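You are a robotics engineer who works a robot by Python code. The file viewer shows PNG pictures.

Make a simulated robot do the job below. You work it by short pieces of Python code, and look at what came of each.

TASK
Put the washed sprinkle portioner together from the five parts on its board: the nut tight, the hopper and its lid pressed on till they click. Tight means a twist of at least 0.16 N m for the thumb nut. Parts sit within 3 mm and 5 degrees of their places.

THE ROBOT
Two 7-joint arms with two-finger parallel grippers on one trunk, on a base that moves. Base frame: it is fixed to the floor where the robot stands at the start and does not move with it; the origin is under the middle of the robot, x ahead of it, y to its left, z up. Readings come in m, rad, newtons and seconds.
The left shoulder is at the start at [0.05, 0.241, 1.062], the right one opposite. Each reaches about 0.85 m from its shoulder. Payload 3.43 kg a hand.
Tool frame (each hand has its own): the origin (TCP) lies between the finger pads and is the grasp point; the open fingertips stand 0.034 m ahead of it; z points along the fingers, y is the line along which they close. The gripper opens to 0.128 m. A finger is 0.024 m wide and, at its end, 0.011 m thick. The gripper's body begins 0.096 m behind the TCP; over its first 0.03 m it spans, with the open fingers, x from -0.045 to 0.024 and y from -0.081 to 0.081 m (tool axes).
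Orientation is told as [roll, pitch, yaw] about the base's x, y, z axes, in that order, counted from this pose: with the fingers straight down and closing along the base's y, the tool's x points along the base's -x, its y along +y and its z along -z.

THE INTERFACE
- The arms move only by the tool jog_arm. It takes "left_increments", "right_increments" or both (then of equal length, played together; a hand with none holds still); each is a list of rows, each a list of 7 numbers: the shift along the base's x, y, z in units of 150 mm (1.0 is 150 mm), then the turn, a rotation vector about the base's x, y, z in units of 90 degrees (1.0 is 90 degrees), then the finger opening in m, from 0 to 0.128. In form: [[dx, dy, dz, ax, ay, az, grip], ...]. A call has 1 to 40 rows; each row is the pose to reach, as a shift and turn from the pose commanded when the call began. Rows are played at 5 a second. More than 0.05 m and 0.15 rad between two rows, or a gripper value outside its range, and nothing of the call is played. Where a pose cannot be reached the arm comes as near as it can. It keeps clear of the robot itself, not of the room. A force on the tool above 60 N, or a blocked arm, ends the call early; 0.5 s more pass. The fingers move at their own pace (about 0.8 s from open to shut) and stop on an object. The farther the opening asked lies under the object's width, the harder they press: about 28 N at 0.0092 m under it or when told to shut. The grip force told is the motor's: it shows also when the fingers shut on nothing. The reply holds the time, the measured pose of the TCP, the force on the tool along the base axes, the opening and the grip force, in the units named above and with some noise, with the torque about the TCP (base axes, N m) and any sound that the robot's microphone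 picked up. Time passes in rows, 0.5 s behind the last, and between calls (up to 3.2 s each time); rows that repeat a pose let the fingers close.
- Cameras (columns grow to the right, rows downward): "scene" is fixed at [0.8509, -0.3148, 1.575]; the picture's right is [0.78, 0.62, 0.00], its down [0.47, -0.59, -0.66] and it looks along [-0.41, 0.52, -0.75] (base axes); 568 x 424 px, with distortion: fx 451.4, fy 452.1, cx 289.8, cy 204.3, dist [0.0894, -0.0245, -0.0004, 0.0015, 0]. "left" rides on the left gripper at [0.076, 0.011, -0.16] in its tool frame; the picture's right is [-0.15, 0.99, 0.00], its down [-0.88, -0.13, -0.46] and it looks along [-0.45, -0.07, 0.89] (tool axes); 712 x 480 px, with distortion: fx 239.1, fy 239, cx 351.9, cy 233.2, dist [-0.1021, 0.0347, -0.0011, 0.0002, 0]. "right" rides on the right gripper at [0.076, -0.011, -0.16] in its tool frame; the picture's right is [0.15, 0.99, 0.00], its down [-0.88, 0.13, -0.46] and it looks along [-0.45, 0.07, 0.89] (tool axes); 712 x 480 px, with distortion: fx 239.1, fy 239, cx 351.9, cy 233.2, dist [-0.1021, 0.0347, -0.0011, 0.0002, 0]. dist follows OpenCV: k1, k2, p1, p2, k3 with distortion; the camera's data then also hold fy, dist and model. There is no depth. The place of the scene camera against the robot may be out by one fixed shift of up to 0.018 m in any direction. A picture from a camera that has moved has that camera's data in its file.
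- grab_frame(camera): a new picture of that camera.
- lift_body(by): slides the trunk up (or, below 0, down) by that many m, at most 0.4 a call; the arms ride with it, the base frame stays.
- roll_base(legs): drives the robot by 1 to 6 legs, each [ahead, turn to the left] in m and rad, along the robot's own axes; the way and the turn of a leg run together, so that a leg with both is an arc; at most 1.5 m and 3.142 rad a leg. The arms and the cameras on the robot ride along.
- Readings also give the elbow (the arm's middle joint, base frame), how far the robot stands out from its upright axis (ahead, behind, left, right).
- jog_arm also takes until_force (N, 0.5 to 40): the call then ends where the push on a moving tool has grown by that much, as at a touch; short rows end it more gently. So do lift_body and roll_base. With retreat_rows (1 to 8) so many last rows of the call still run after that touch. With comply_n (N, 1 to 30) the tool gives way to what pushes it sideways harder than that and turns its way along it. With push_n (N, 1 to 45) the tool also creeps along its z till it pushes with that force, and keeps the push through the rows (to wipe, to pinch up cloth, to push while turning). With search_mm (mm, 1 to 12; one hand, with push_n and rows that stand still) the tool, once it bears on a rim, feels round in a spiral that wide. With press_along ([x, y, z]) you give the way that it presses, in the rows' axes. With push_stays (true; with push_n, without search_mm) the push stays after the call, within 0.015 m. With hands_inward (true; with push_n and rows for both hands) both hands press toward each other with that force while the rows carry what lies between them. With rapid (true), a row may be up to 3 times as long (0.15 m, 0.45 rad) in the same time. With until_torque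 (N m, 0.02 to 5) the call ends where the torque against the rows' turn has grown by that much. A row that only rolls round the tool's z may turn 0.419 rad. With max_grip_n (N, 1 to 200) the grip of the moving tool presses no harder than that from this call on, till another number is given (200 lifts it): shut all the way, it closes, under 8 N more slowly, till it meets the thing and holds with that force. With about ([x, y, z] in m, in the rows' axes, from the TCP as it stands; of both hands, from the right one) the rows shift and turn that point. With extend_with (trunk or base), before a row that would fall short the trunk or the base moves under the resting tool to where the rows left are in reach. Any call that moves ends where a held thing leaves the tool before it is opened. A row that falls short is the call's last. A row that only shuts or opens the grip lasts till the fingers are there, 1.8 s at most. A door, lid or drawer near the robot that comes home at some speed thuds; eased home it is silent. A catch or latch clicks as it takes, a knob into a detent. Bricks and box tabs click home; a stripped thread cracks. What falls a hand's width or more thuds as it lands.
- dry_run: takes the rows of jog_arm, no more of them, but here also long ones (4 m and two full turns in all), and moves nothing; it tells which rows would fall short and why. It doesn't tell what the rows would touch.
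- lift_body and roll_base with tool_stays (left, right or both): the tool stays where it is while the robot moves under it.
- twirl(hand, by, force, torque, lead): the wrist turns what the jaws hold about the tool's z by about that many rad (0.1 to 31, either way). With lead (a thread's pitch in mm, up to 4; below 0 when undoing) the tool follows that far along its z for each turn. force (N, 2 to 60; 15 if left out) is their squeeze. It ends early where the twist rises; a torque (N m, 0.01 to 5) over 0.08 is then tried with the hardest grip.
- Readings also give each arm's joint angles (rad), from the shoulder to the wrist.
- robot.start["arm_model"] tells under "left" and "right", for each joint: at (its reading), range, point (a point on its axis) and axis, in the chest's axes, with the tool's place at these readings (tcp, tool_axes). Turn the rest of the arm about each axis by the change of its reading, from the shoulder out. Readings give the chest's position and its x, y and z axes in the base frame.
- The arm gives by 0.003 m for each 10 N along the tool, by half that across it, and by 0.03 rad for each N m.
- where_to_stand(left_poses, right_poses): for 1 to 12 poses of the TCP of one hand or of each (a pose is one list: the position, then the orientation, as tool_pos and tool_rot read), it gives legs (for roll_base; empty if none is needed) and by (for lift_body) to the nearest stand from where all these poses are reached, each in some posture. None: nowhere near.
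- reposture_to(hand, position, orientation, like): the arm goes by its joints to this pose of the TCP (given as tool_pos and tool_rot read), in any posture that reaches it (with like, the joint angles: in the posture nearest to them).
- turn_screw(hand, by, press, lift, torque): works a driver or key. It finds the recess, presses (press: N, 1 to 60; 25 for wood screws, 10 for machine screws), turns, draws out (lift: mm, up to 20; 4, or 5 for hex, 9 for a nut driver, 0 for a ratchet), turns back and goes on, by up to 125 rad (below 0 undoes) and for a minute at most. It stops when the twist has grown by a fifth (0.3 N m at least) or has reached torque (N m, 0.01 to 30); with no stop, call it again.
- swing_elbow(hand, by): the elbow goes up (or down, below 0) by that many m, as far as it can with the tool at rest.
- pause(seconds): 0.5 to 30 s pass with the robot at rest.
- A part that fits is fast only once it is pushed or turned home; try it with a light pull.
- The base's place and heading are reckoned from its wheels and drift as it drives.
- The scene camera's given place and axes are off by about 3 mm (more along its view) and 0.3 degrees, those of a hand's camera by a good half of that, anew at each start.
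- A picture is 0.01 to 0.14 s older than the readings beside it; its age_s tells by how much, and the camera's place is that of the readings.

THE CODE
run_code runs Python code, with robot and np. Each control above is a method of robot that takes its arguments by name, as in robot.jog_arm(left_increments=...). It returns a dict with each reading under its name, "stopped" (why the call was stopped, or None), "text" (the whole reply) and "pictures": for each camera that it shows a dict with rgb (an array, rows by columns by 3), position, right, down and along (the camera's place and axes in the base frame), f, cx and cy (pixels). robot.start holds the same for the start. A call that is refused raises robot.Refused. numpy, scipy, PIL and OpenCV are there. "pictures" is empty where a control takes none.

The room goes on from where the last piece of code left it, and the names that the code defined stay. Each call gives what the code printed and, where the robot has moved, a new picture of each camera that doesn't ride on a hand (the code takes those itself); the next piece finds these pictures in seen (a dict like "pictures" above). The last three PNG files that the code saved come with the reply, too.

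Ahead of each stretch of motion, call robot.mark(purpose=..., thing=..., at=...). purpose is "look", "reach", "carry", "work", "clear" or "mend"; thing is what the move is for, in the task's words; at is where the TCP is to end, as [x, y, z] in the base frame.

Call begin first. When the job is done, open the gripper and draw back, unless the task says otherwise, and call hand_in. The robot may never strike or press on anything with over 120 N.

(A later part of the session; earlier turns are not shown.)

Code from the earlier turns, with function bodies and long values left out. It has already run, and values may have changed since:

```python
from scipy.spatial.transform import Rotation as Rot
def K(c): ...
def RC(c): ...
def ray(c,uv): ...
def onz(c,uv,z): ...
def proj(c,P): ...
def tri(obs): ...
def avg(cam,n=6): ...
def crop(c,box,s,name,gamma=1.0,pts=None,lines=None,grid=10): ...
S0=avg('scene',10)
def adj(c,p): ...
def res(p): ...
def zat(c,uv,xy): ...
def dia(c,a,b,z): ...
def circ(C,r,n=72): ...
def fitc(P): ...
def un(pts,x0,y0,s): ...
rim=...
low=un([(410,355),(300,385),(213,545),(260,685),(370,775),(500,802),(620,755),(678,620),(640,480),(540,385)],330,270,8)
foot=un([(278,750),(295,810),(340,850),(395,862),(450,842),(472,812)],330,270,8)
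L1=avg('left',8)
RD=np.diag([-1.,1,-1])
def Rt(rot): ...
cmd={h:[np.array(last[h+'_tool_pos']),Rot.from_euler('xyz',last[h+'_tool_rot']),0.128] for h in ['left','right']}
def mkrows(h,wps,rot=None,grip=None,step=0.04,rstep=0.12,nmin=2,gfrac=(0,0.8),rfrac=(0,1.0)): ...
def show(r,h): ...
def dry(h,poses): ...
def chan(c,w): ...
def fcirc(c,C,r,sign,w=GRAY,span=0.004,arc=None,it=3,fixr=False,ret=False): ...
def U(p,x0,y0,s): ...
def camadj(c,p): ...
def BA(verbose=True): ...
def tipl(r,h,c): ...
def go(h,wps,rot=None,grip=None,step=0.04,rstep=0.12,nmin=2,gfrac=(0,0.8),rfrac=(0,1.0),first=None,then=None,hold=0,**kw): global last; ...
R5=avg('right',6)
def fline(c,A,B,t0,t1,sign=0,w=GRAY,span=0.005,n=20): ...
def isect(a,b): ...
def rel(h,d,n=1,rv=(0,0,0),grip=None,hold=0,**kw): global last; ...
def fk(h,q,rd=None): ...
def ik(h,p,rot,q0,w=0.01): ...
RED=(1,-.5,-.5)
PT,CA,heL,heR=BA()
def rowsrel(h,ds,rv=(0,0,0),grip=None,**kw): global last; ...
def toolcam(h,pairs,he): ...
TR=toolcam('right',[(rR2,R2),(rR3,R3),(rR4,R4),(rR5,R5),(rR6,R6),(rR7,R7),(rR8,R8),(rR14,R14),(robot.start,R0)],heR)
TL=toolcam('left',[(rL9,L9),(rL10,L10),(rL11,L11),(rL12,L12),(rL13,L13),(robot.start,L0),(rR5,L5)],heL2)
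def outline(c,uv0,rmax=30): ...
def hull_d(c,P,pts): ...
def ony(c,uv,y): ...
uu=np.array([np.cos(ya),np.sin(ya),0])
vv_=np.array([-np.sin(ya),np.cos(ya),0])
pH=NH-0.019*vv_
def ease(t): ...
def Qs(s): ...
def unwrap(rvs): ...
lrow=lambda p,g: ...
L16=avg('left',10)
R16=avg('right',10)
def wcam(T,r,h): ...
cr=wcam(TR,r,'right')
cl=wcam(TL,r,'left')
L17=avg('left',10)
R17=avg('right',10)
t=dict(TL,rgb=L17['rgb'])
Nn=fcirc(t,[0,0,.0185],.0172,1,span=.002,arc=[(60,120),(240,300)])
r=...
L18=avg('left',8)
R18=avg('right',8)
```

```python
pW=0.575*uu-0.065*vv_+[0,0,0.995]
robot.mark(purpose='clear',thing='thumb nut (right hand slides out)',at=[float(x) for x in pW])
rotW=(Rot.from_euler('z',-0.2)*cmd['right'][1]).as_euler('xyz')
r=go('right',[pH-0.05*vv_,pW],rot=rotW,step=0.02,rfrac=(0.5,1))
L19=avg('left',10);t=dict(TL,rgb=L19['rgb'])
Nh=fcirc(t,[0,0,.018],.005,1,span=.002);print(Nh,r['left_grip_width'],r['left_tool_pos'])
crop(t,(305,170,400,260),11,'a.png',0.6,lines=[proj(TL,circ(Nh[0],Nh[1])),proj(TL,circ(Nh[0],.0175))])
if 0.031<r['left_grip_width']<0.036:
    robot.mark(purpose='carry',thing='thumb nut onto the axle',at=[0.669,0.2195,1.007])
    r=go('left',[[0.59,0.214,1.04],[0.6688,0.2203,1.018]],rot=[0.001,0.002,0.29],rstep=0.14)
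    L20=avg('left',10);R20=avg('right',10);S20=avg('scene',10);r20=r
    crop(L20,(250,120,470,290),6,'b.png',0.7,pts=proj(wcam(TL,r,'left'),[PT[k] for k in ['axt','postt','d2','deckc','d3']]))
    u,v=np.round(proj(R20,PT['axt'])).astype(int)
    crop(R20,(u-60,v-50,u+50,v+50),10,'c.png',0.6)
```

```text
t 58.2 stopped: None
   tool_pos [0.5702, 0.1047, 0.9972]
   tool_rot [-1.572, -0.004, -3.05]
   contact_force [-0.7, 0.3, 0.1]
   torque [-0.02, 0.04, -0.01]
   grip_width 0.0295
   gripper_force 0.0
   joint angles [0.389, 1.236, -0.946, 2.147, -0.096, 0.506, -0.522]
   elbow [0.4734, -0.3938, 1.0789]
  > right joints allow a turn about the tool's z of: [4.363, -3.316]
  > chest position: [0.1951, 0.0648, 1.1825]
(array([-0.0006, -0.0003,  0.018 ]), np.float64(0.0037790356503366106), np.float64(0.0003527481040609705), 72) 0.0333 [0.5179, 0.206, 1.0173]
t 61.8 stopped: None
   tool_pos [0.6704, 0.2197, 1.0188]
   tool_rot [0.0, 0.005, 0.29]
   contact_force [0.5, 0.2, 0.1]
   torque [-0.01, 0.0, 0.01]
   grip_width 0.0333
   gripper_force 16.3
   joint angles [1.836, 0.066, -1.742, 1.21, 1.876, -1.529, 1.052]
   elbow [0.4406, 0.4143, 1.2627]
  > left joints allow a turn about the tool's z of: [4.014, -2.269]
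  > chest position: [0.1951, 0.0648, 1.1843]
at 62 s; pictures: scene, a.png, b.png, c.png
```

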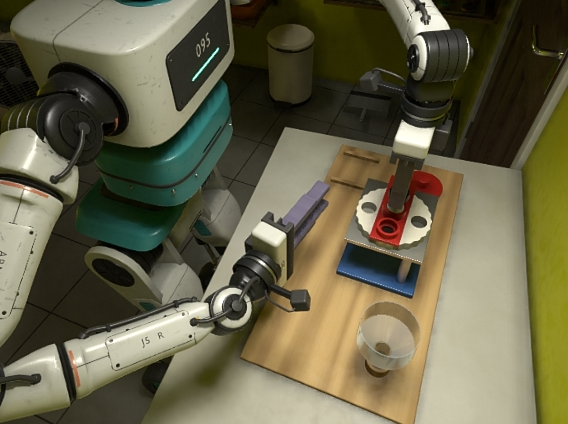

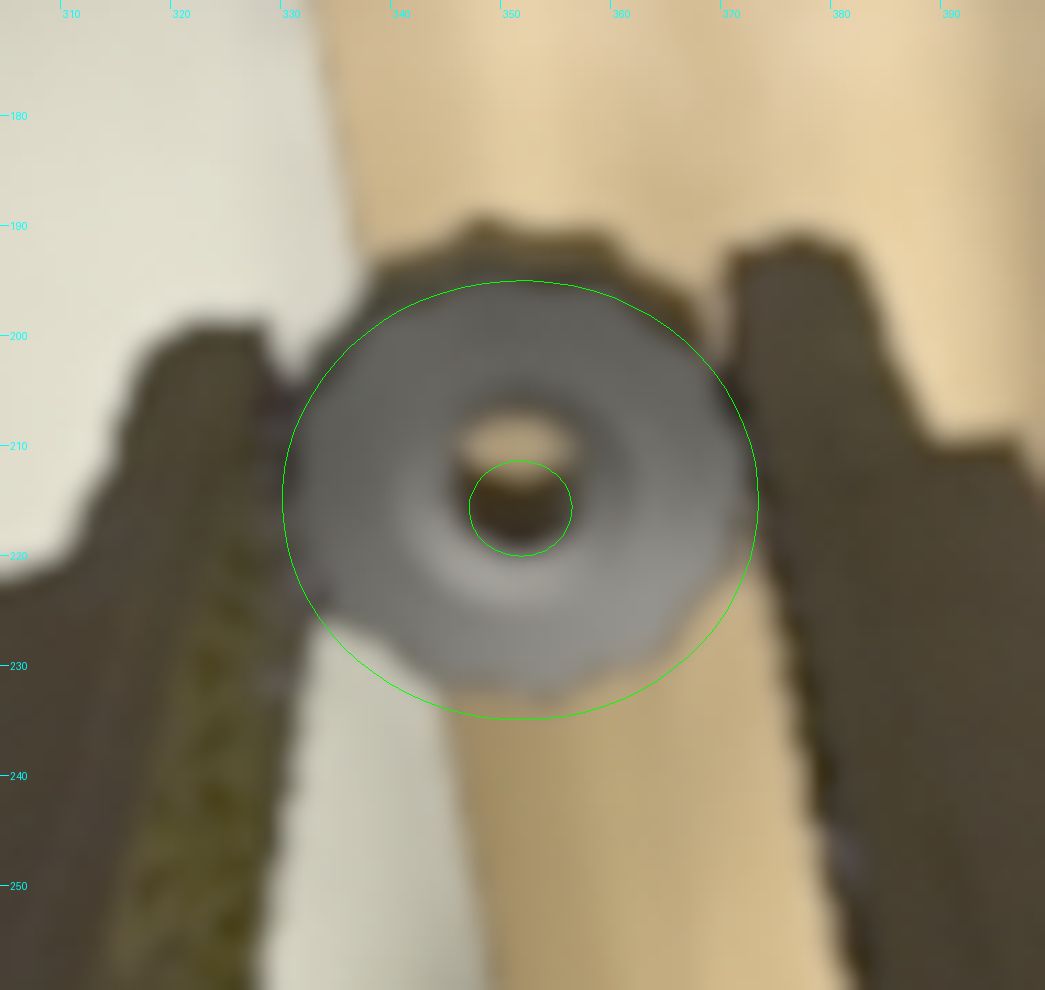

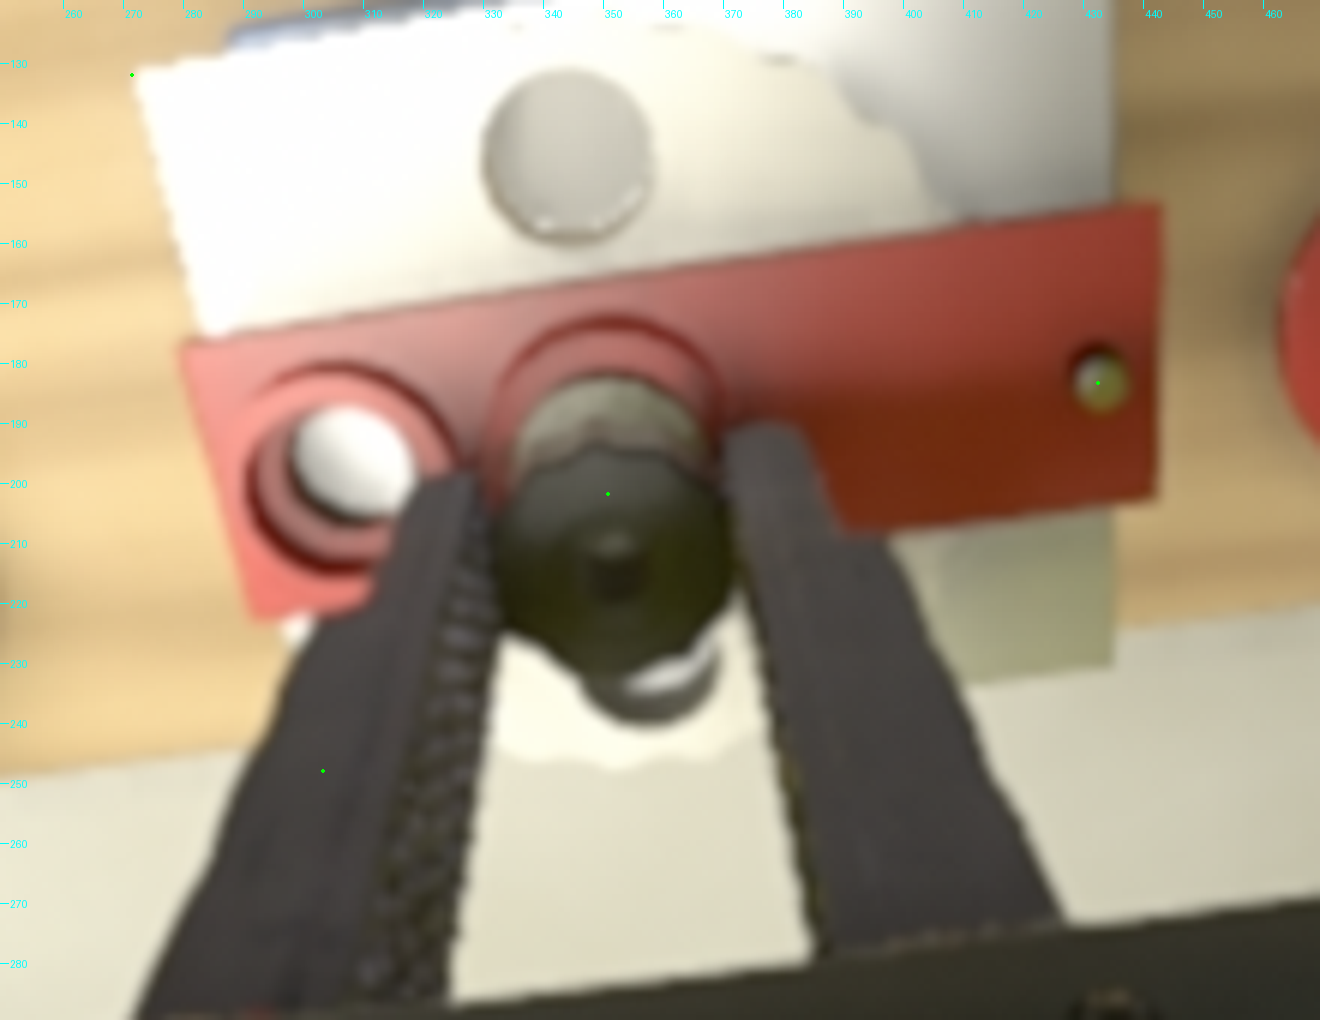

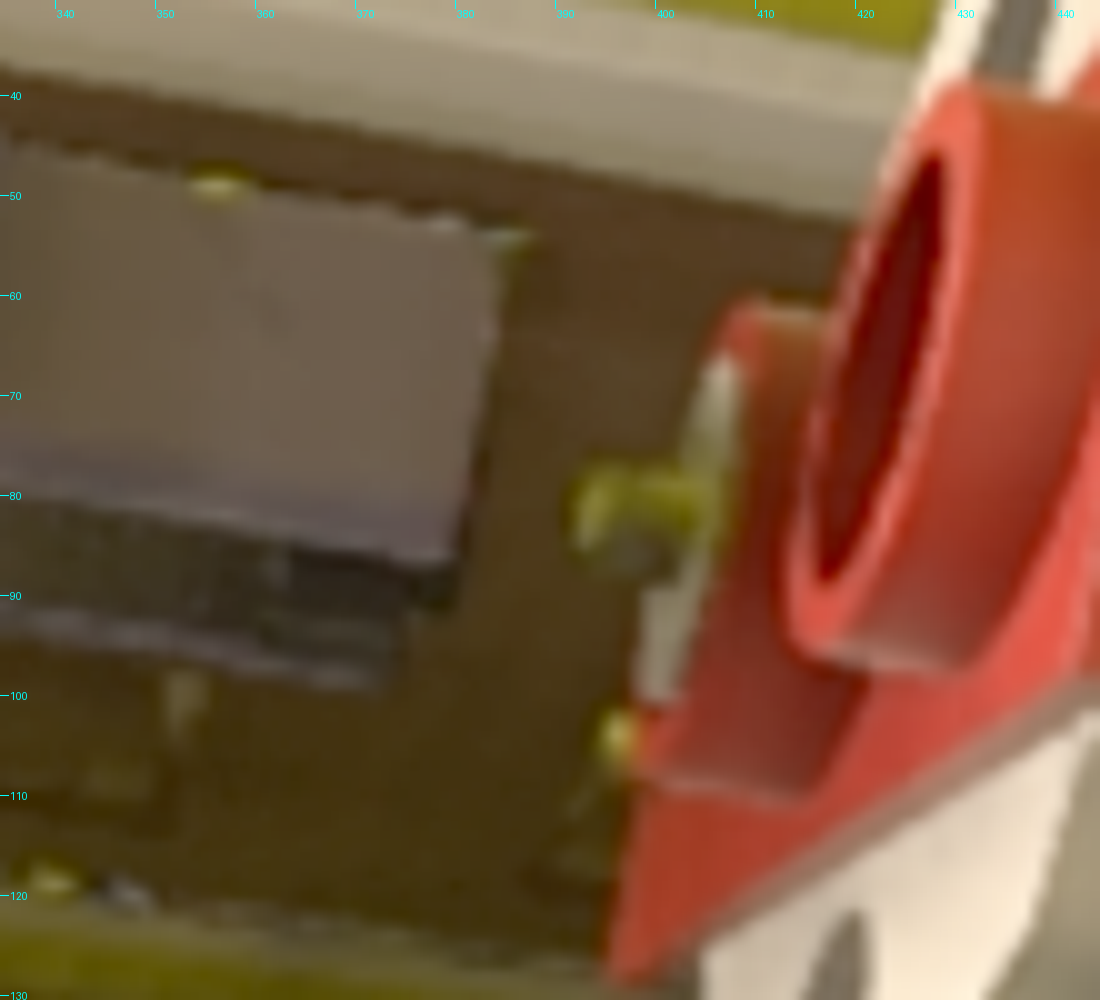

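```python
cl=dict(wcam(TL,r,'left'),rgb=L20['rgb']);cr=dict(wcam(TR,r,'right'),rgb=R20['rgb'])
nt=onz(TL,(351.3,213.2),.018);R_=Rt(r['left_tool_rot']);NT=R_@nt+r['left_tool_pos'];NB=NT+R_[:,2]*.0185
print('nut tool',nt,'top',NT,'bottom',NB)
hb=fcirc(cl,[.670,.218,.9598],.015,1,w=RED,span=.003,arc=[(120,275)],fixr=True);print('hub',hb)
pn=fcirc(cl,PT['postt']-[0,0,.002],.004,1,w=RED,span=.002);print('pin',pn)
sk=fcirc(cl,[.683,.174,.9565],.0152,1,w=(1,0,0),span=.002,arc=[(-110,40)],fixr=True);print('socket',sk)
pk=fcirc(cl,[.626,.205,.937],.0142,1,span=.002);print('pocket',pk,pk[0]+.046*uu)
print('axle from pin/socket',sk[0]+(pn[0]-sk[0])*46/127.5,np.linalg.norm((pn[0]-sk[0])[:2]))
crop(dict(cr,rgb=cr['rgb']*2),(350,45,425,115),15,'a.png',0.7,lines=[proj(cr,circ(C,rr)) for C,rr in [(NB,.0112),(NB+[0,0,.0055],.0172),(NT,.0172),([*hb[0][:2],.9705],.004),(hb[0],.015)]])
```

```text
nut tool [ 0.0017 -0.0004  0.018 ] top [0.6688 0.2188 1.0008] bottom [0.6687 0.2188 0.9823]
hub (array([0.6684, 0.2184, 0.9598]), 0.015, np.float64(9.674598359654153e-05), 39)
pin (array([0.6452, 0.2971, 0.9484]), np.float64(0.0048192986117649205), np.float64(0.0003127091826749936), 72)
socket (array([0.6808, 0.1747, 0.9565]), 0.0152, np.float64(0.00010750367506096991), 36)
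pocket (array([0.6262, 0.2056, 0.937 ]), np.float64(0.014219267842111893), np.float64(9.597916763968723e-05), 72) [0.6702 0.2189 0.937 ]
axle from pin/socket [0.668  0.2189 0.9536] 0.12746378368240668
at 62 s; pictures: a.png
```

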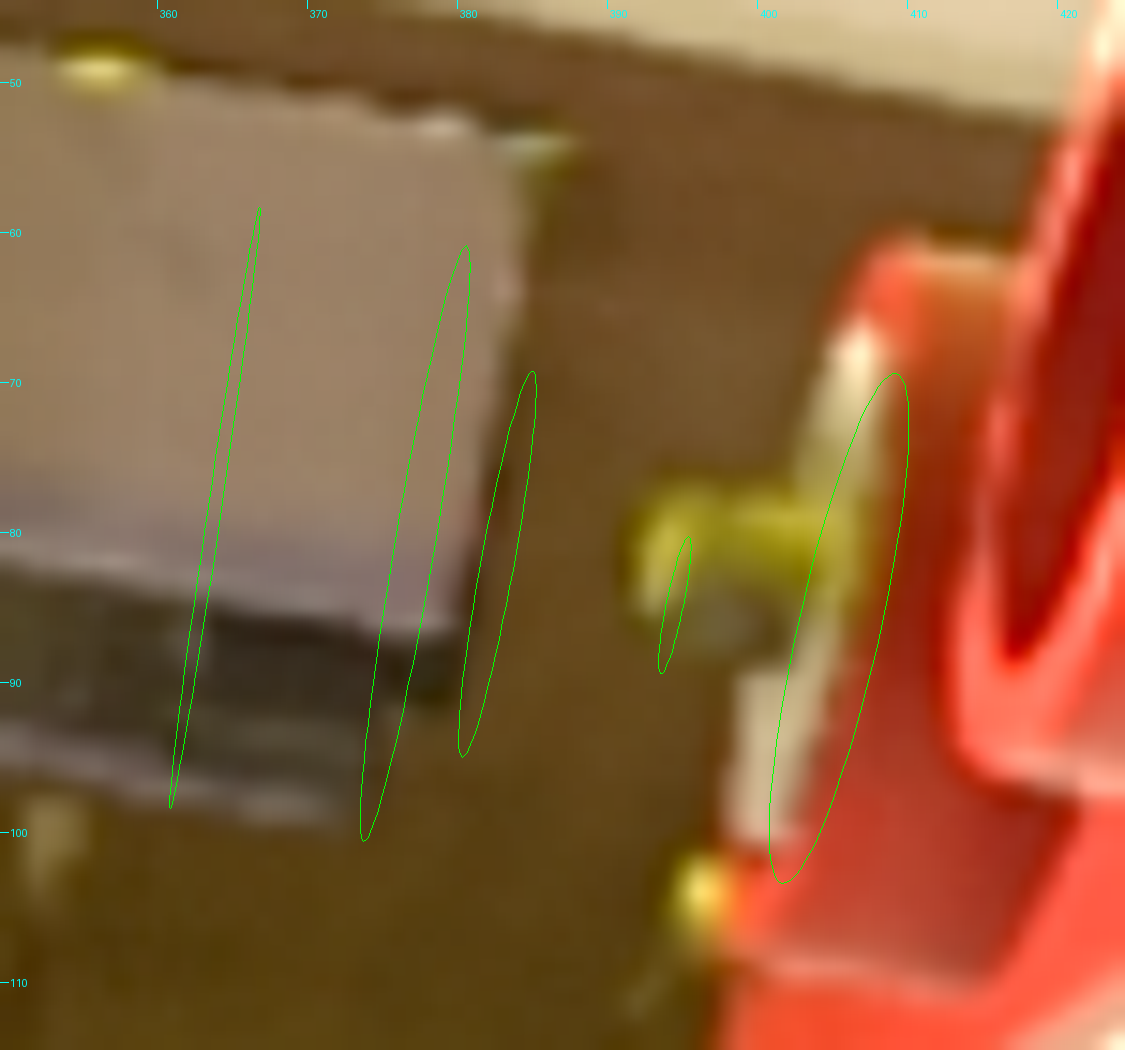

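```python
r=rowsrel('left',[[-.0001,-.0002,-z] for z in (.004,.008,.011,.013,.015,.017,.019,.021)],until_force=3)
L21=avg('left',8);R21=avg('right',10);r21=r
def nutview(L,R):
    crop(dict(R,rgb=R['rgb']*1.8),(345,35,445,130),11,'a.png',0.7)
    crop(L,(270,150,450,270),6,'b.png',0.6)
nutview(L21,R21)
```

```text
t 63.6 stopped: stopped in row 7 (left hand): the force on the tool changed by as much as was asked; the commanded pose now lies on the row's line, as far along as the tool got
   tool_pos [0.6705, 0.2184, 1.0035]
   tool_rot [0.0, 0.001, 0.288]
   contact_force [0.2, -0.2, -0.4]
   torque [-0.03, 0.0, -0.02]
   grip_width 0.0333
   gripper_force 16.2
   joint angles [1.81, 0.07, -1.751, 1.223, 1.854, -1.504, 1.059]
   elbow [0.4439, 0.4153, 1.2563]
  > left joints allow a turn about the tool's z of: [4.014, -2.269]
  > chest position: [0.1951, 0.0648, 1.1842]
  > stopped in row 7 (left hand): the force on the tool changed by as much as was asked; the commanded pose now lies on the row's line, as far along as the tool got
at 64 s; pictures: scene, a.png, b.png
```

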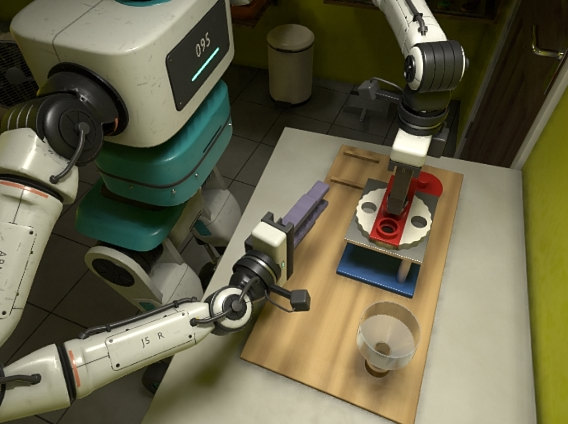

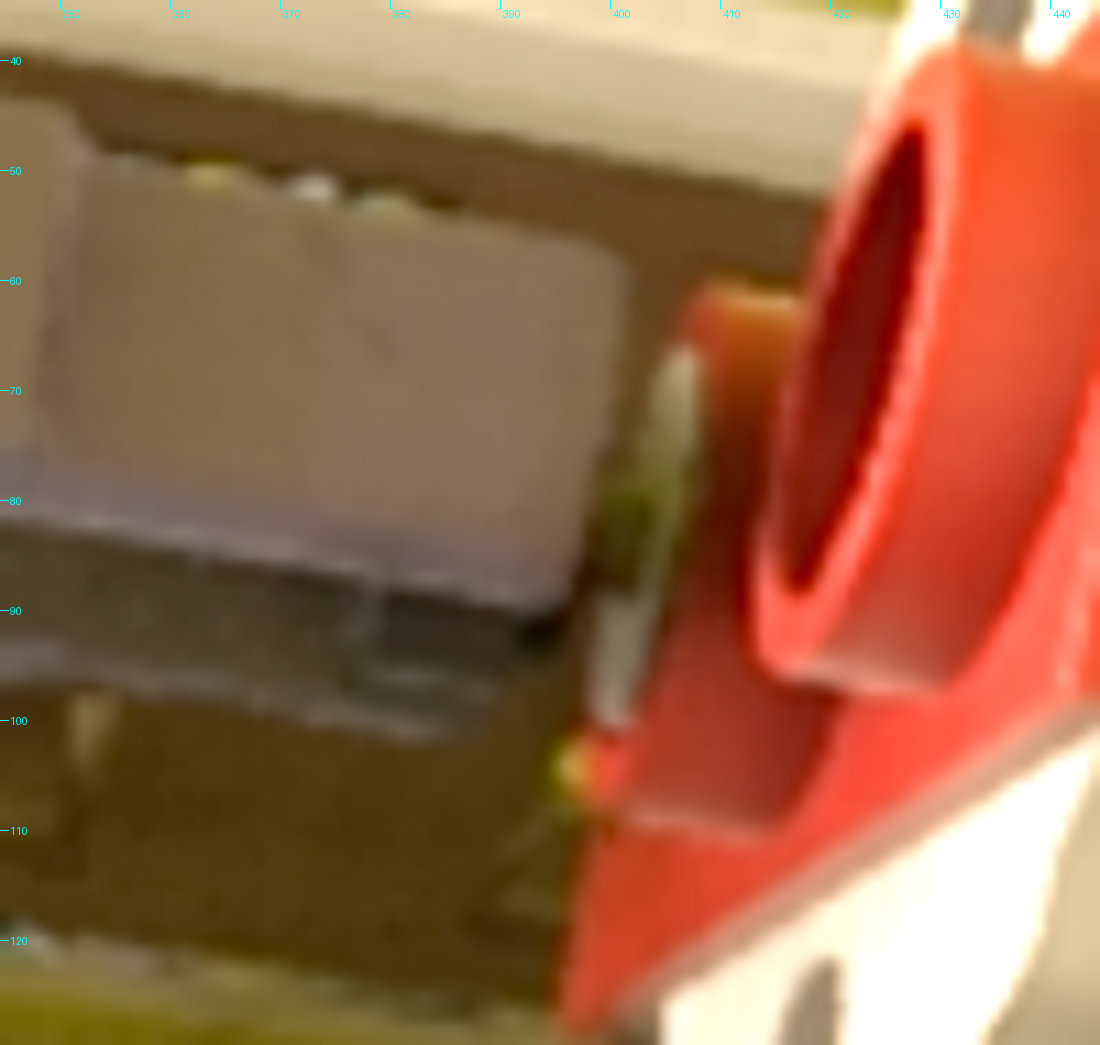

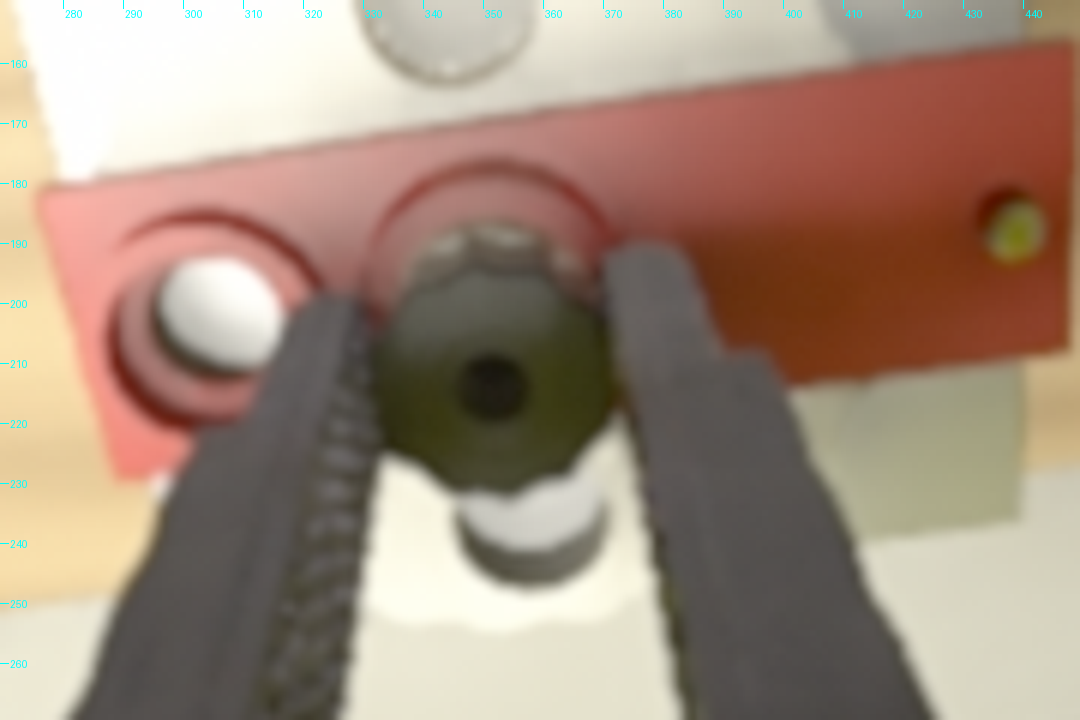

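```python
robot.mark(purpose='work',thing='thumb nut: screw it down tight',at=[0.6695,0.2185,0.997])
zt=(cmd['left'][1].as_matrix()@RD)[:,2]
rows=[[0,0,0,*map(float,zt*a/(np.pi/2)),0.0] for a in np.r_[0,np.linspace(0.2,3.7,13)]]
try:
    r=robot.jog_arm(left_increments=rows,push_n=4,until_torque=0.2,about=[float(x) for x in -0.001*uu])
except robot.Refused as e:
    print('refused',e)
    r=robot.jog_arm(left_increments=rows,push_n=4,until_torque=0.2)
last=r;show(r,'left')
L22=avg('left',8);R22=avg('right',10);r22=r
nutview(L22,R22)
```

```text
t 66.9 stopped: None
   tool_pos [0.6699, 0.2188, 1.0022]
   tool_rot [0.003, 0.005, 2.879]
   contact_force [5.2, -0.6, 3.2]
   torque [-0.01, -0.24, 0.0]
   grip_width 0.0333
   gripper_force 16.0
   joint angles [1.634, 0.084, -1.48, 1.236, 1.597, -1.676, -2.601]
   elbow [0.4479, 0.4171, 1.2061]
  > left joints allow a turn about the tool's z of: [0.349, -5.585]
  > chest position: [0.1954, 0.0646, 1.1843]
at 67 s; pictures: scene, a.png, b.png
```

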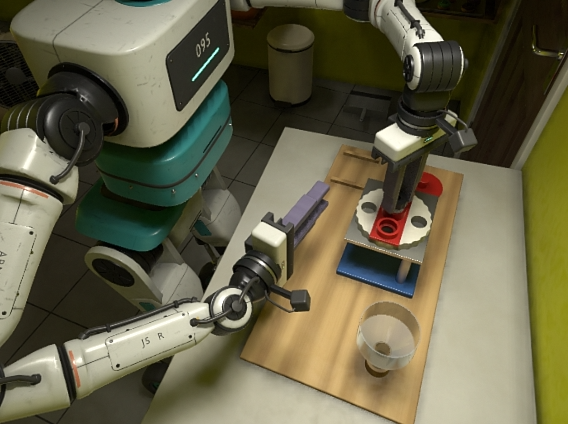

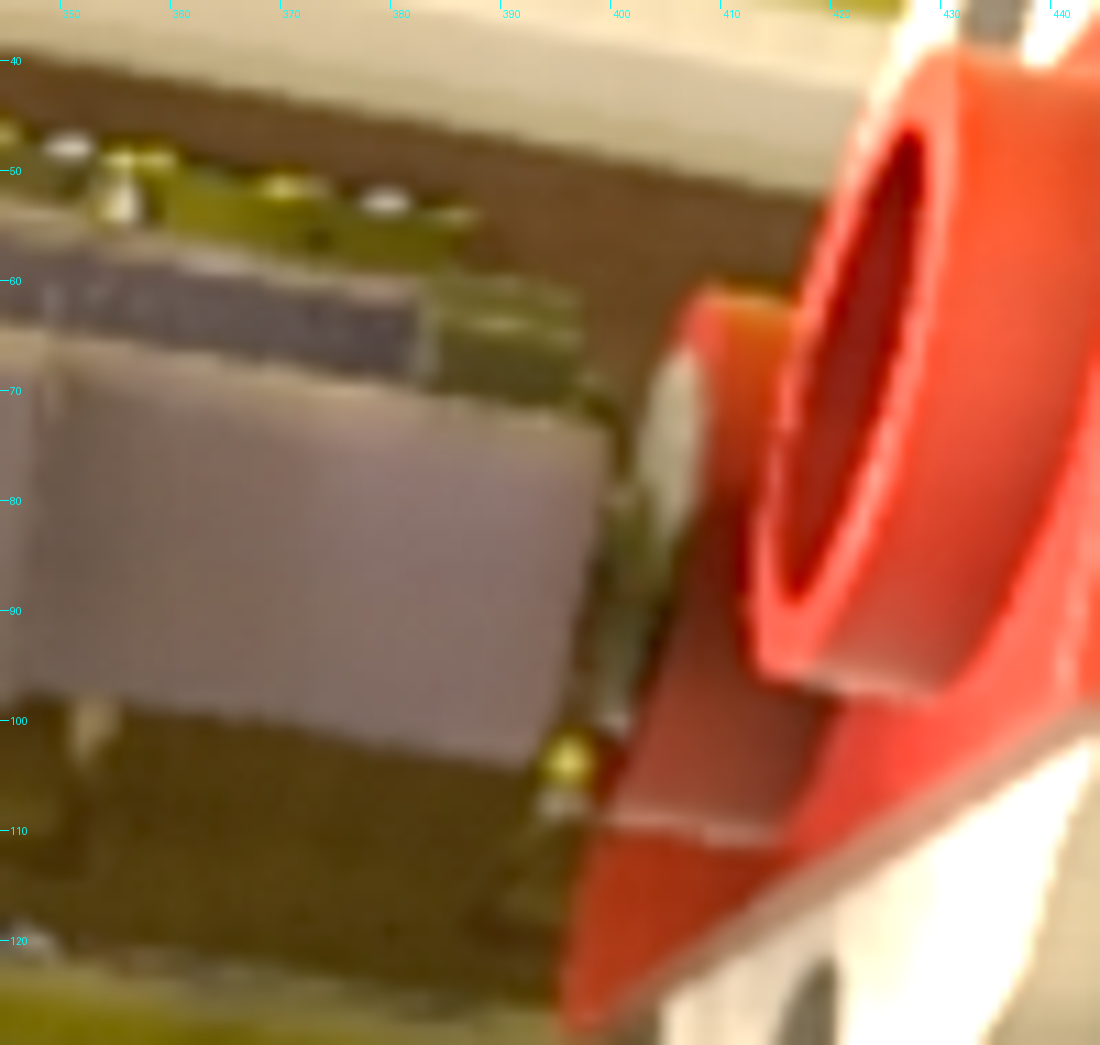

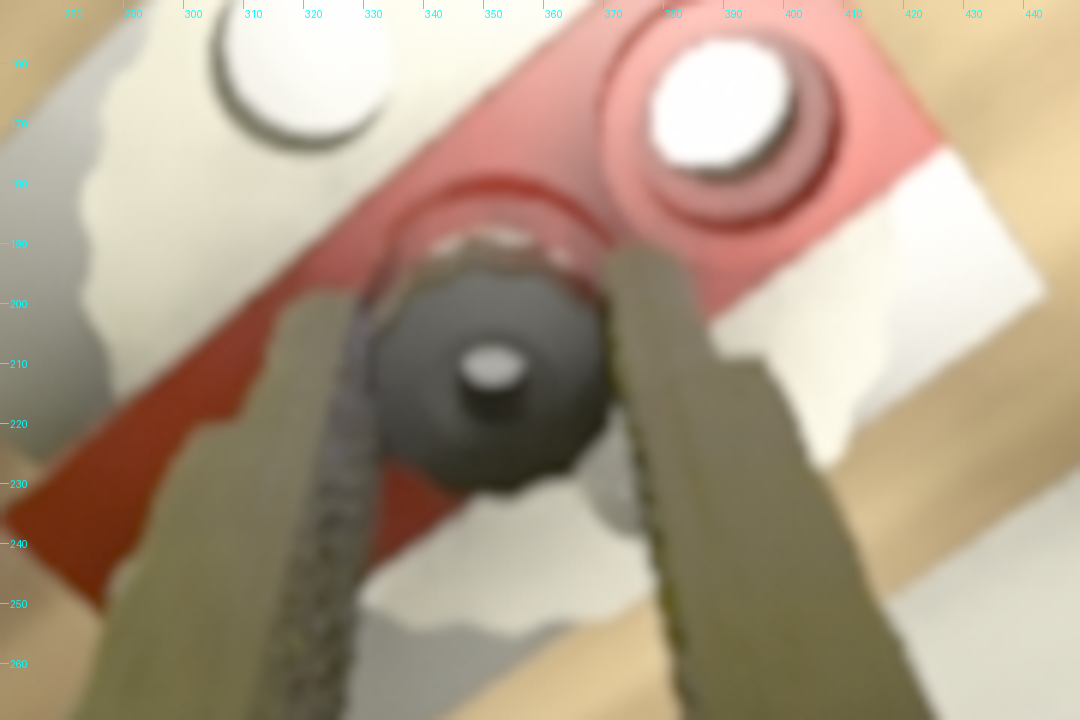

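```python
cmd['left']=[np.array(r['left_tool_pos']),Rot.from_euler('xyz',r['left_tool_rot']),0.0]
r=rel('left',[0.0012,0,0.0003],max_grip_n=200)
r=robot.twirl(hand='left',by=28,force=15,torque=0.25,lead=1.5);last=r;show(r,'left')
L23=avg('left',8);R23=avg('right',10);r23=r
nutview(L23,R23)
```

```text
t 67.6 stopped: None
   tool_pos [0.6699, 0.2188, 1.0022]
   tool_rot [-0.001, 0.002, 2.874]
   contact_force [1.9, -0.2, 3.4]
   torque [0.0, -0.11, -0.04]
   grip_width 0.0331
   gripper_force 27.4
   joint angles [1.634, 0.082, -1.48, 1.23, 1.597, -1.679, -2.606]
   elbow [0.4482, 0.4183, 1.2069]
  > left joints allow a turn about the tool's z of: [0.349, -5.585]
  > chest position: [0.1951, 0.0648, 1.1843]
t 124.9 stopped: the twist at the wrist rose to the torque asked for
   tool_pos [0.6699, 0.2178, 0.997]
   tool_rot [-0.005, 0.01, -1.652]
   contact_force [-0.1, 0.0, 0.4]
   torque [0.03, -0.01, 0.03]
   grip_width 0.0515
   gripper_force 0.1
   joint angles [1.358, -0.012, -1.061, 1.22, 1.164, -1.969, -0.908]
   elbow [0.4503, 0.3929, 1.1276]
  > chest position: [0.1952, 0.0647, 1.1827]
  > fingers rolled: 21.136
  > strokes: 9
  > stopped: the twist at the wrist rose to the torque asked for
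at 125 s; pictures: scene, a.png, b.png
```

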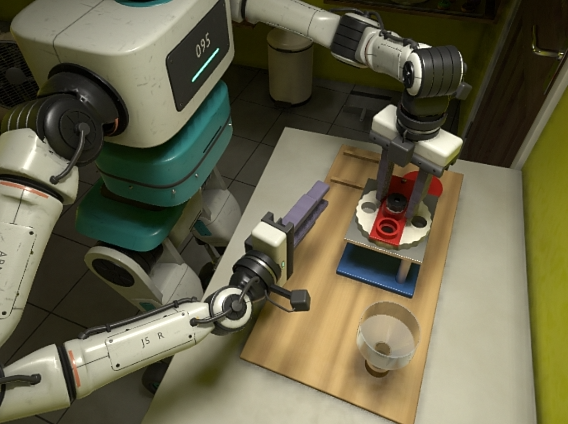

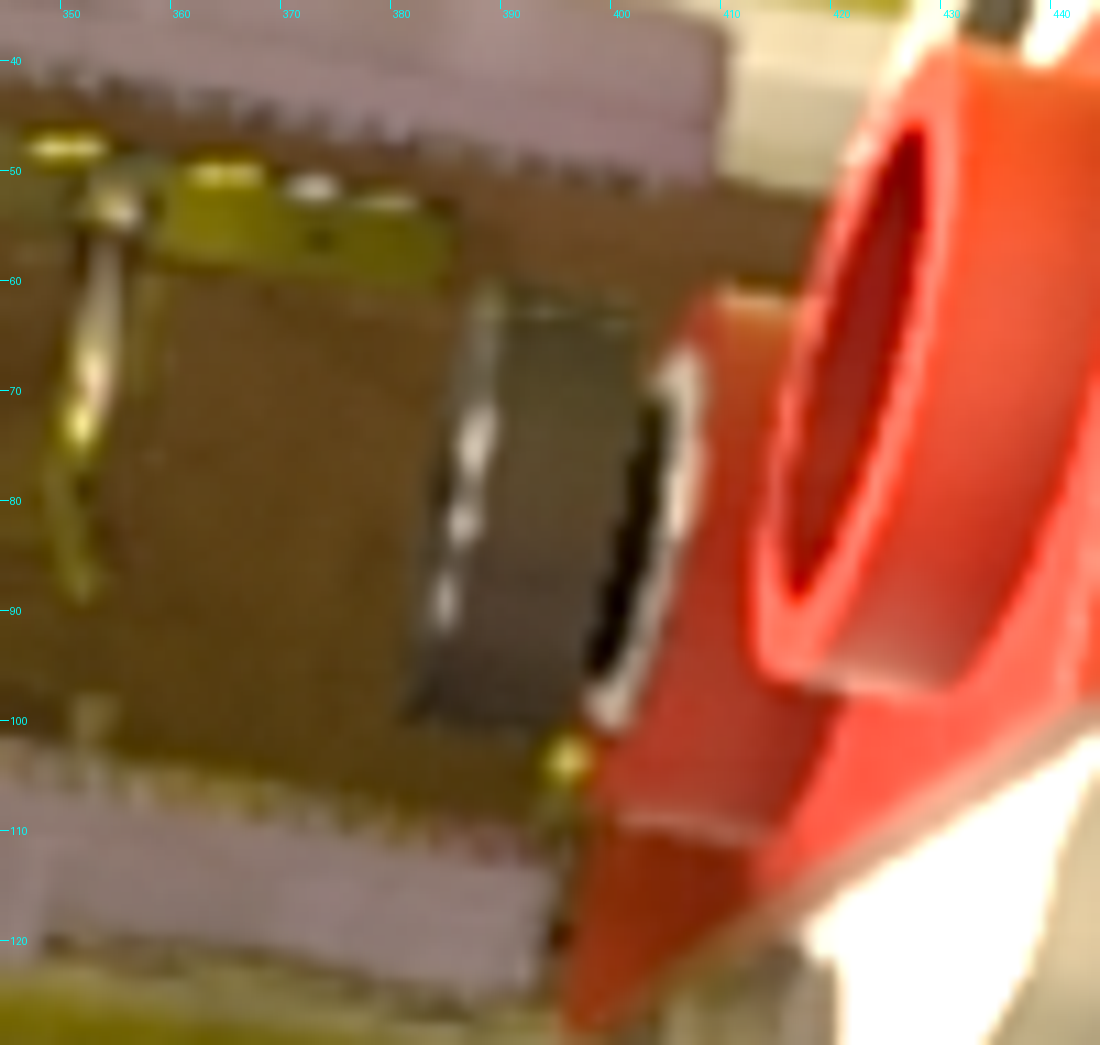

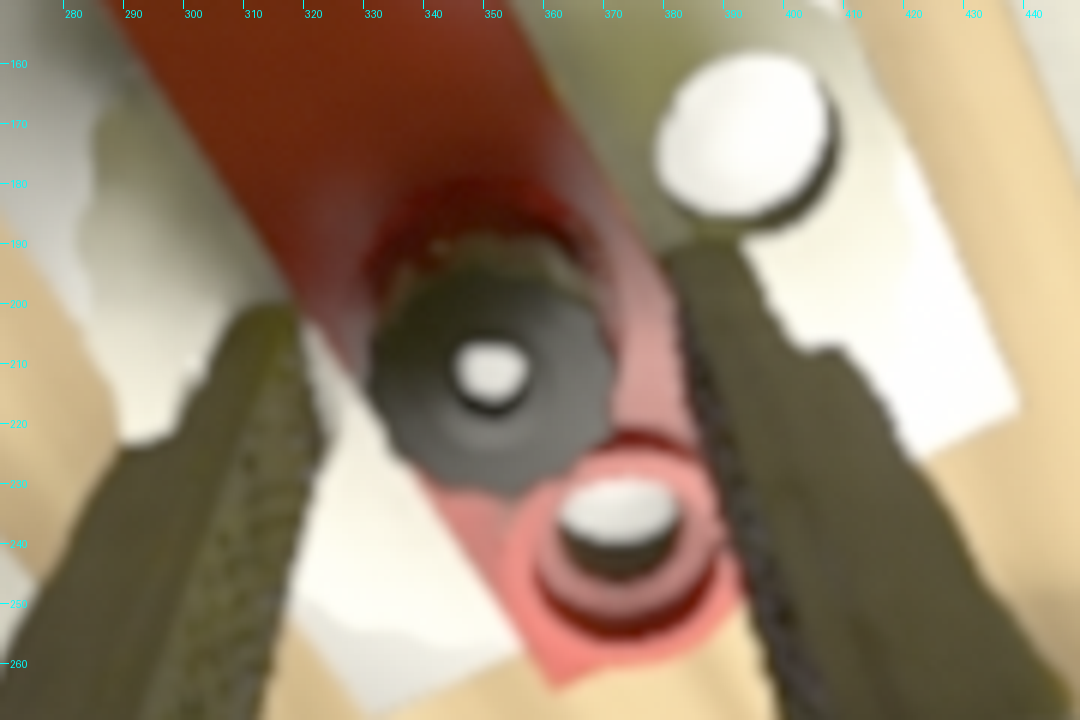

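```python
cmd['left']=[np.array(r['left_tool_pos']),Rot.from_euler('xyz',r['left_tool_rot']),0.0515]
cS=CA['S']
print('foot',fitc(onz(cS,foot,.808)))
for v in ['R5','R6']:
    print(v,fcirc(CA[v],[.778,.015,.808],.0211,1,span=.003,arc=[(90,220)],fixr=True))
for z in [.89,.9,.91,.93,.94,.95]: print(z,fitc(onz(cS,rim,z)),fitc(onz(cS,low,z)))
HP=np.array([.7785,.0145])
def hop(c,xy,dz=0): return [proj(c,circ([*xy[:2],z+dz],rr)) for z,rr in [(.808,.015),(.86,.015),(.902,.0447),(.945,.0447)]]
crop(S0,(340,285,440,390),10,'a.png',0.9,lines=hop(cS,HP))
crop(L1,(115,215,190,280),14,'b.png',1.3,lines=hop(CA['L1'],HP))
crop(R5,(100,130,240,240),9,'c.png',1.0,lines=hop(CA['R5'],HP))
```

```text
foot (array([0.7783, 0.0159]), np.float64(0.02096), np.float64(0.00017))
R5 (array([0.7795, 0.0149, 0.808 ]), 0.0211, np.float64(0.00012573920627287002), 33)
R6 (array([0.7791, 0.0151, 0.808 ]), 0.0211, np.float64(0.00015656488227182297), 33)
0.89 (array([0.7719, 0.0452]), np.float64(0.04846), np.float64(0.00051)) (array([0.777 , 0.0218]), np.float64(0.04554), np.float64(0.00042))
0.9 (array([0.7731, 0.0399]), np.float64(0.04775), np.float64(0.0005)) (array([0.7782, 0.0169]), np.float64(0.04487), np.float64(0.00042))
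0.91 (array([0.7743, 0.0346]), np.float64(0.04704), np.float64(0.0005)) (array([0.7793, 0.0119]), np.float64(0.04421), np.float64(0.00041))
0.93 (array([0.7768, 0.024 ]), np.float64(0.04563), np.float64(0.00048)) (array([0.7816, 0.002 ]), np.float64(0.04287), np.float64(0.0004))
0.94 (array([0.778 , 0.0187]), np.float64(0.04492), np.float64(0.00047)) (array([ 0.7828, -0.003 ]), np.float64(0.04221), np.float64(0.00039))
0.95 (array([0.7792, 0.0134]), np.float64(0.04421), np.float64(0.00047)) (array([ 0.7839, -0.008 ]), np.float64(0.04154), np.float64(0.00039))
at 125 s; pictures: a.png, b.png, c.png
```

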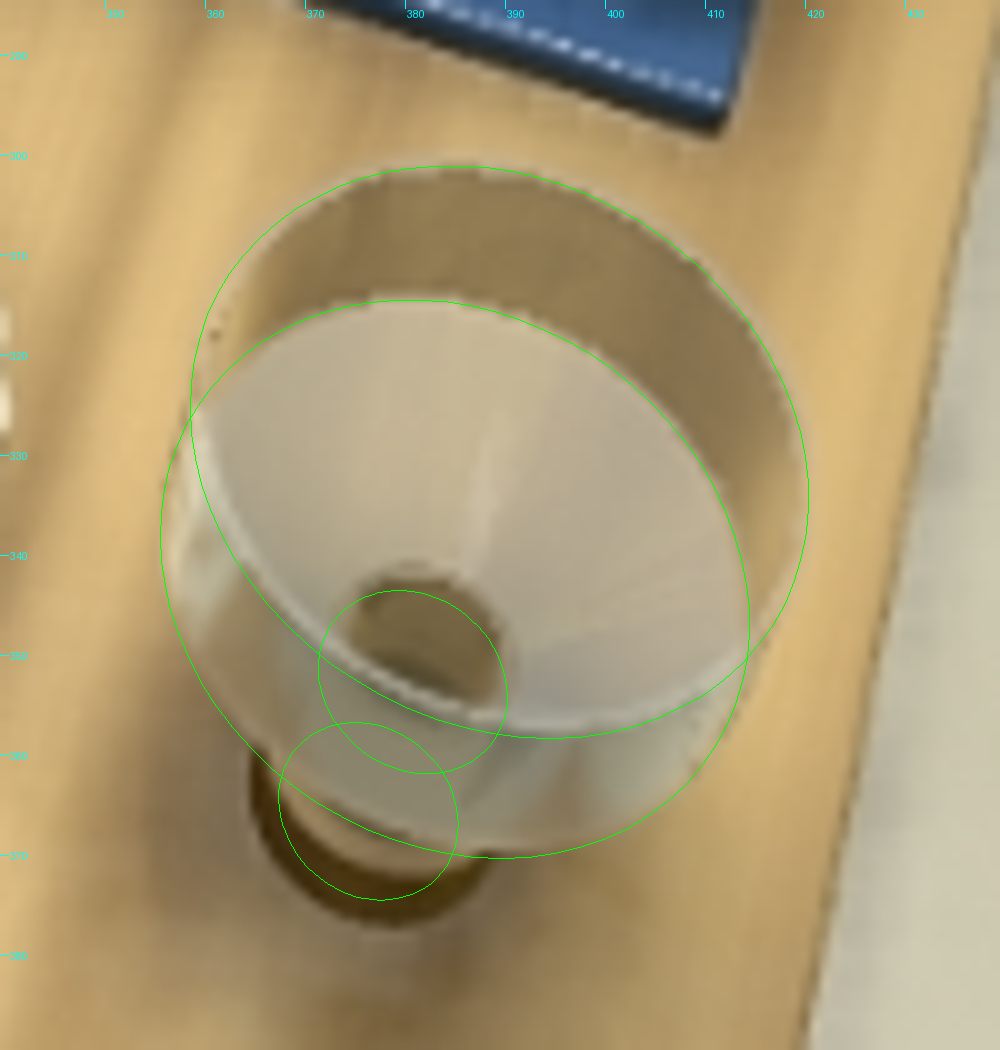

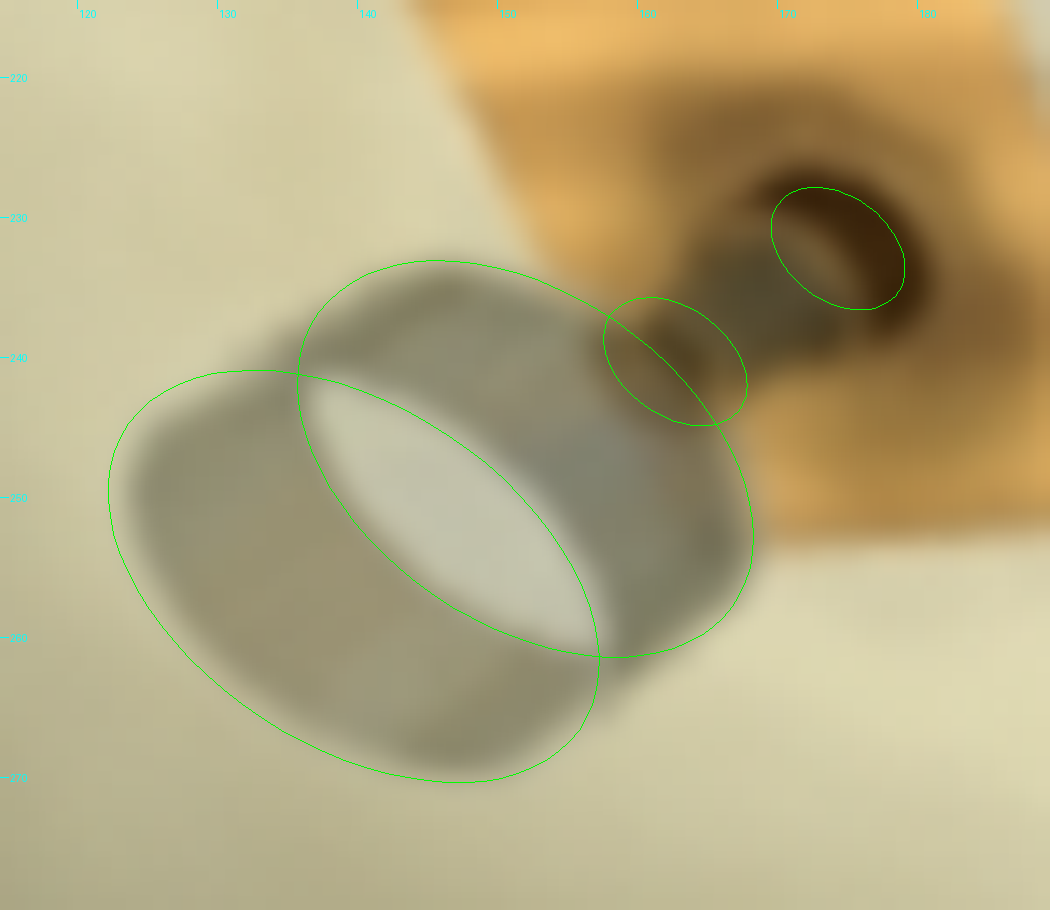

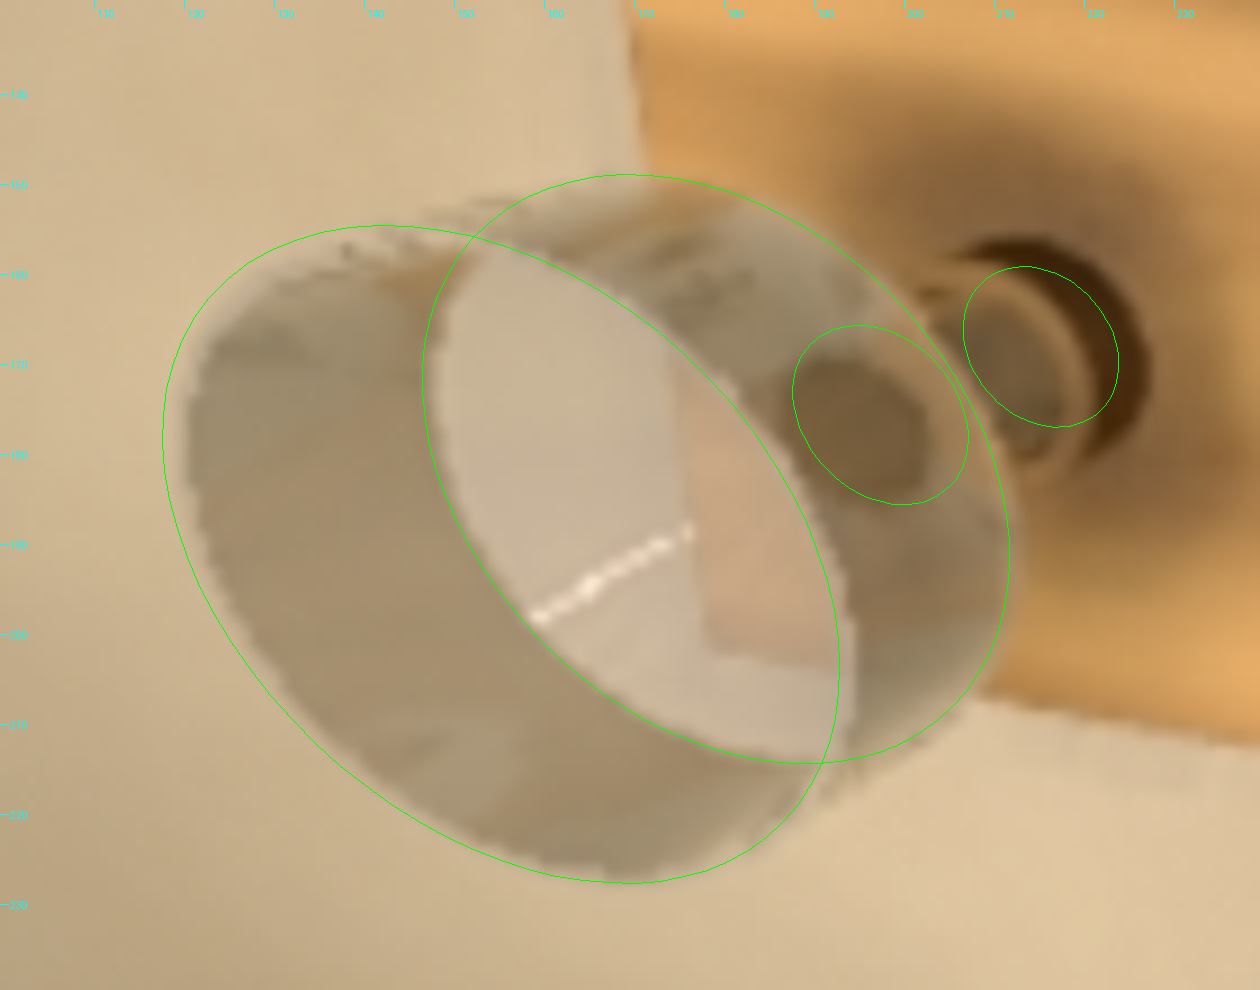

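```python
dry('left',[[.668,.222,1.04,-1.65],[.645,.40,1.03,-1.5],[.641,.435,.93,-1.4],[.641,.435,.86,-1.4],[.641,.435,1.0,-1.4],[.66,.33,1.15,-1.4],[.683,.174,1.16,-1.4],[.683,.174,1.12,-1.4]])
dry('right',[[.7785,.016,1.01,-2.95],[.7785,.016,.938,-2.95],[.7785,.016,1.1,-2.95],[.683,.174,1.11,-2.95],[.683,.174,1.07,-2.95],[.683,.174,1.14,-2.95],[.72,-.05,1.14,-2.95]])
print(cmd['right'][0],cmd['right'][1].as_euler('xyz'),last['right_tool_pos'])
```

```text
every row is in reach
right hand would fall short: row 4, 5, 6, 7 (row 4: the arm would meet the other arm; short by 0.065 m and 0.0 rad; another posture of the arm reaches the last pose; with extend_with the robot looks for a place from which the rows are in reach)
[0.5694 0.1033 0.995 ] [-1.5708  0.     -3.0496] [0.5702, 0.1037, 0.9963]
at 125 s; pictures: scene
```

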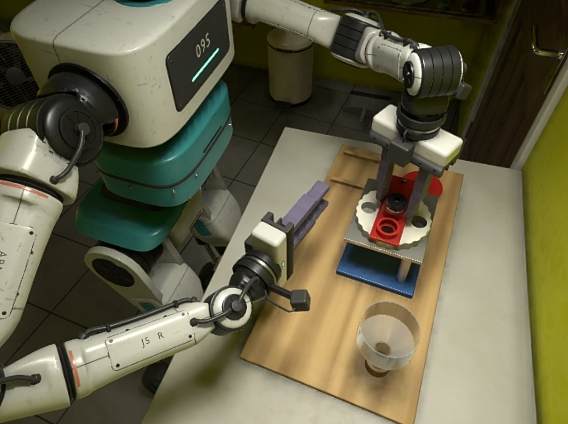

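```python
robot.mark(purpose='clear',thing='thumb nut',at=[0.641,0.4355,0.93])
r=go('left',[[.668,.222,1.035],[.654,.35,1.04],[.642,.428,.99],[.641,.4355,.93]],rot=[0,0,-1.4],rfrac=(.15,1),grip=0.056)
L24=avg('left',8);r24=r;R24=avg('right',8);S24=avg('scene',8)
robot.mark(purpose='reach',thing='hopper',at=[0.7785,0.016,0.938])
r=go('right',[[.66,.062,1.035],[.7785,.016,1.005]],rot=[0,0,-2.85],grip=0.128,gfrac=(.4,.9),rstep=.14)
R25=avg('right',10);r25=r
c=dict(wcam(TR,r,'right'),rgb=R25['rgb'])
crop(c,(260,120,450,290),7,'a.png',0.8,lines=hop(c,[.7785,.0162]))
crop(c,(260,120,450,290),7,'b.png',0.8)
cl=dict(wcam(TL,r24,'left'),rgb=L24['rgb'])
crop(cl,(270,120,440,290),6,'c.png',0.8,pts=proj(cl,PT['knob']))
```

```text
t 128.1 stopped: None
   tool_pos [0.6407, 0.4359, 0.9296]
   tool_rot [-0.005, 0.0, -1.403]
   contact_force [-0.6, -0.1, 0.3]
   torque [-0.01, -0.01, -0.01]
   grip_width 0.0542
   gripper_force 0.0
   joint angles [1.456, 0.567, -1.436, 1.351, 1.466, -1.623, -0.979]
   elbow [0.3616, 0.5424, 1.1554]
  > left joints allow a turn about the tool's z of: [1.92, -4.014]
  > chest position: [0.1952, 0.0647, 1.1825]
t 131.8 stopped: None
   tool_pos [0.7781, 0.0146, 1.0053]
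   tool_rot [-0.004, 0.0, -2.858]
   contact_force [-0.1, 0.4, -0.2]
   torque [-0.01, -0.01, -0.01]
   grip_width 0.1279
   gripper_force 0.0
   joint angles [1.641, 0.721, -1.489, 1.442, -1.531, 1.702, 0.792]
   elbow [0.6214, -0.2387, 1.2026]
  > right joints allow a turn about the tool's z of: [2.094, -3.665]
  > chest position: [0.1952, 0.0646, 1.1825]
at 132 s; pictures: scene, a.png, b.png, c.png
```

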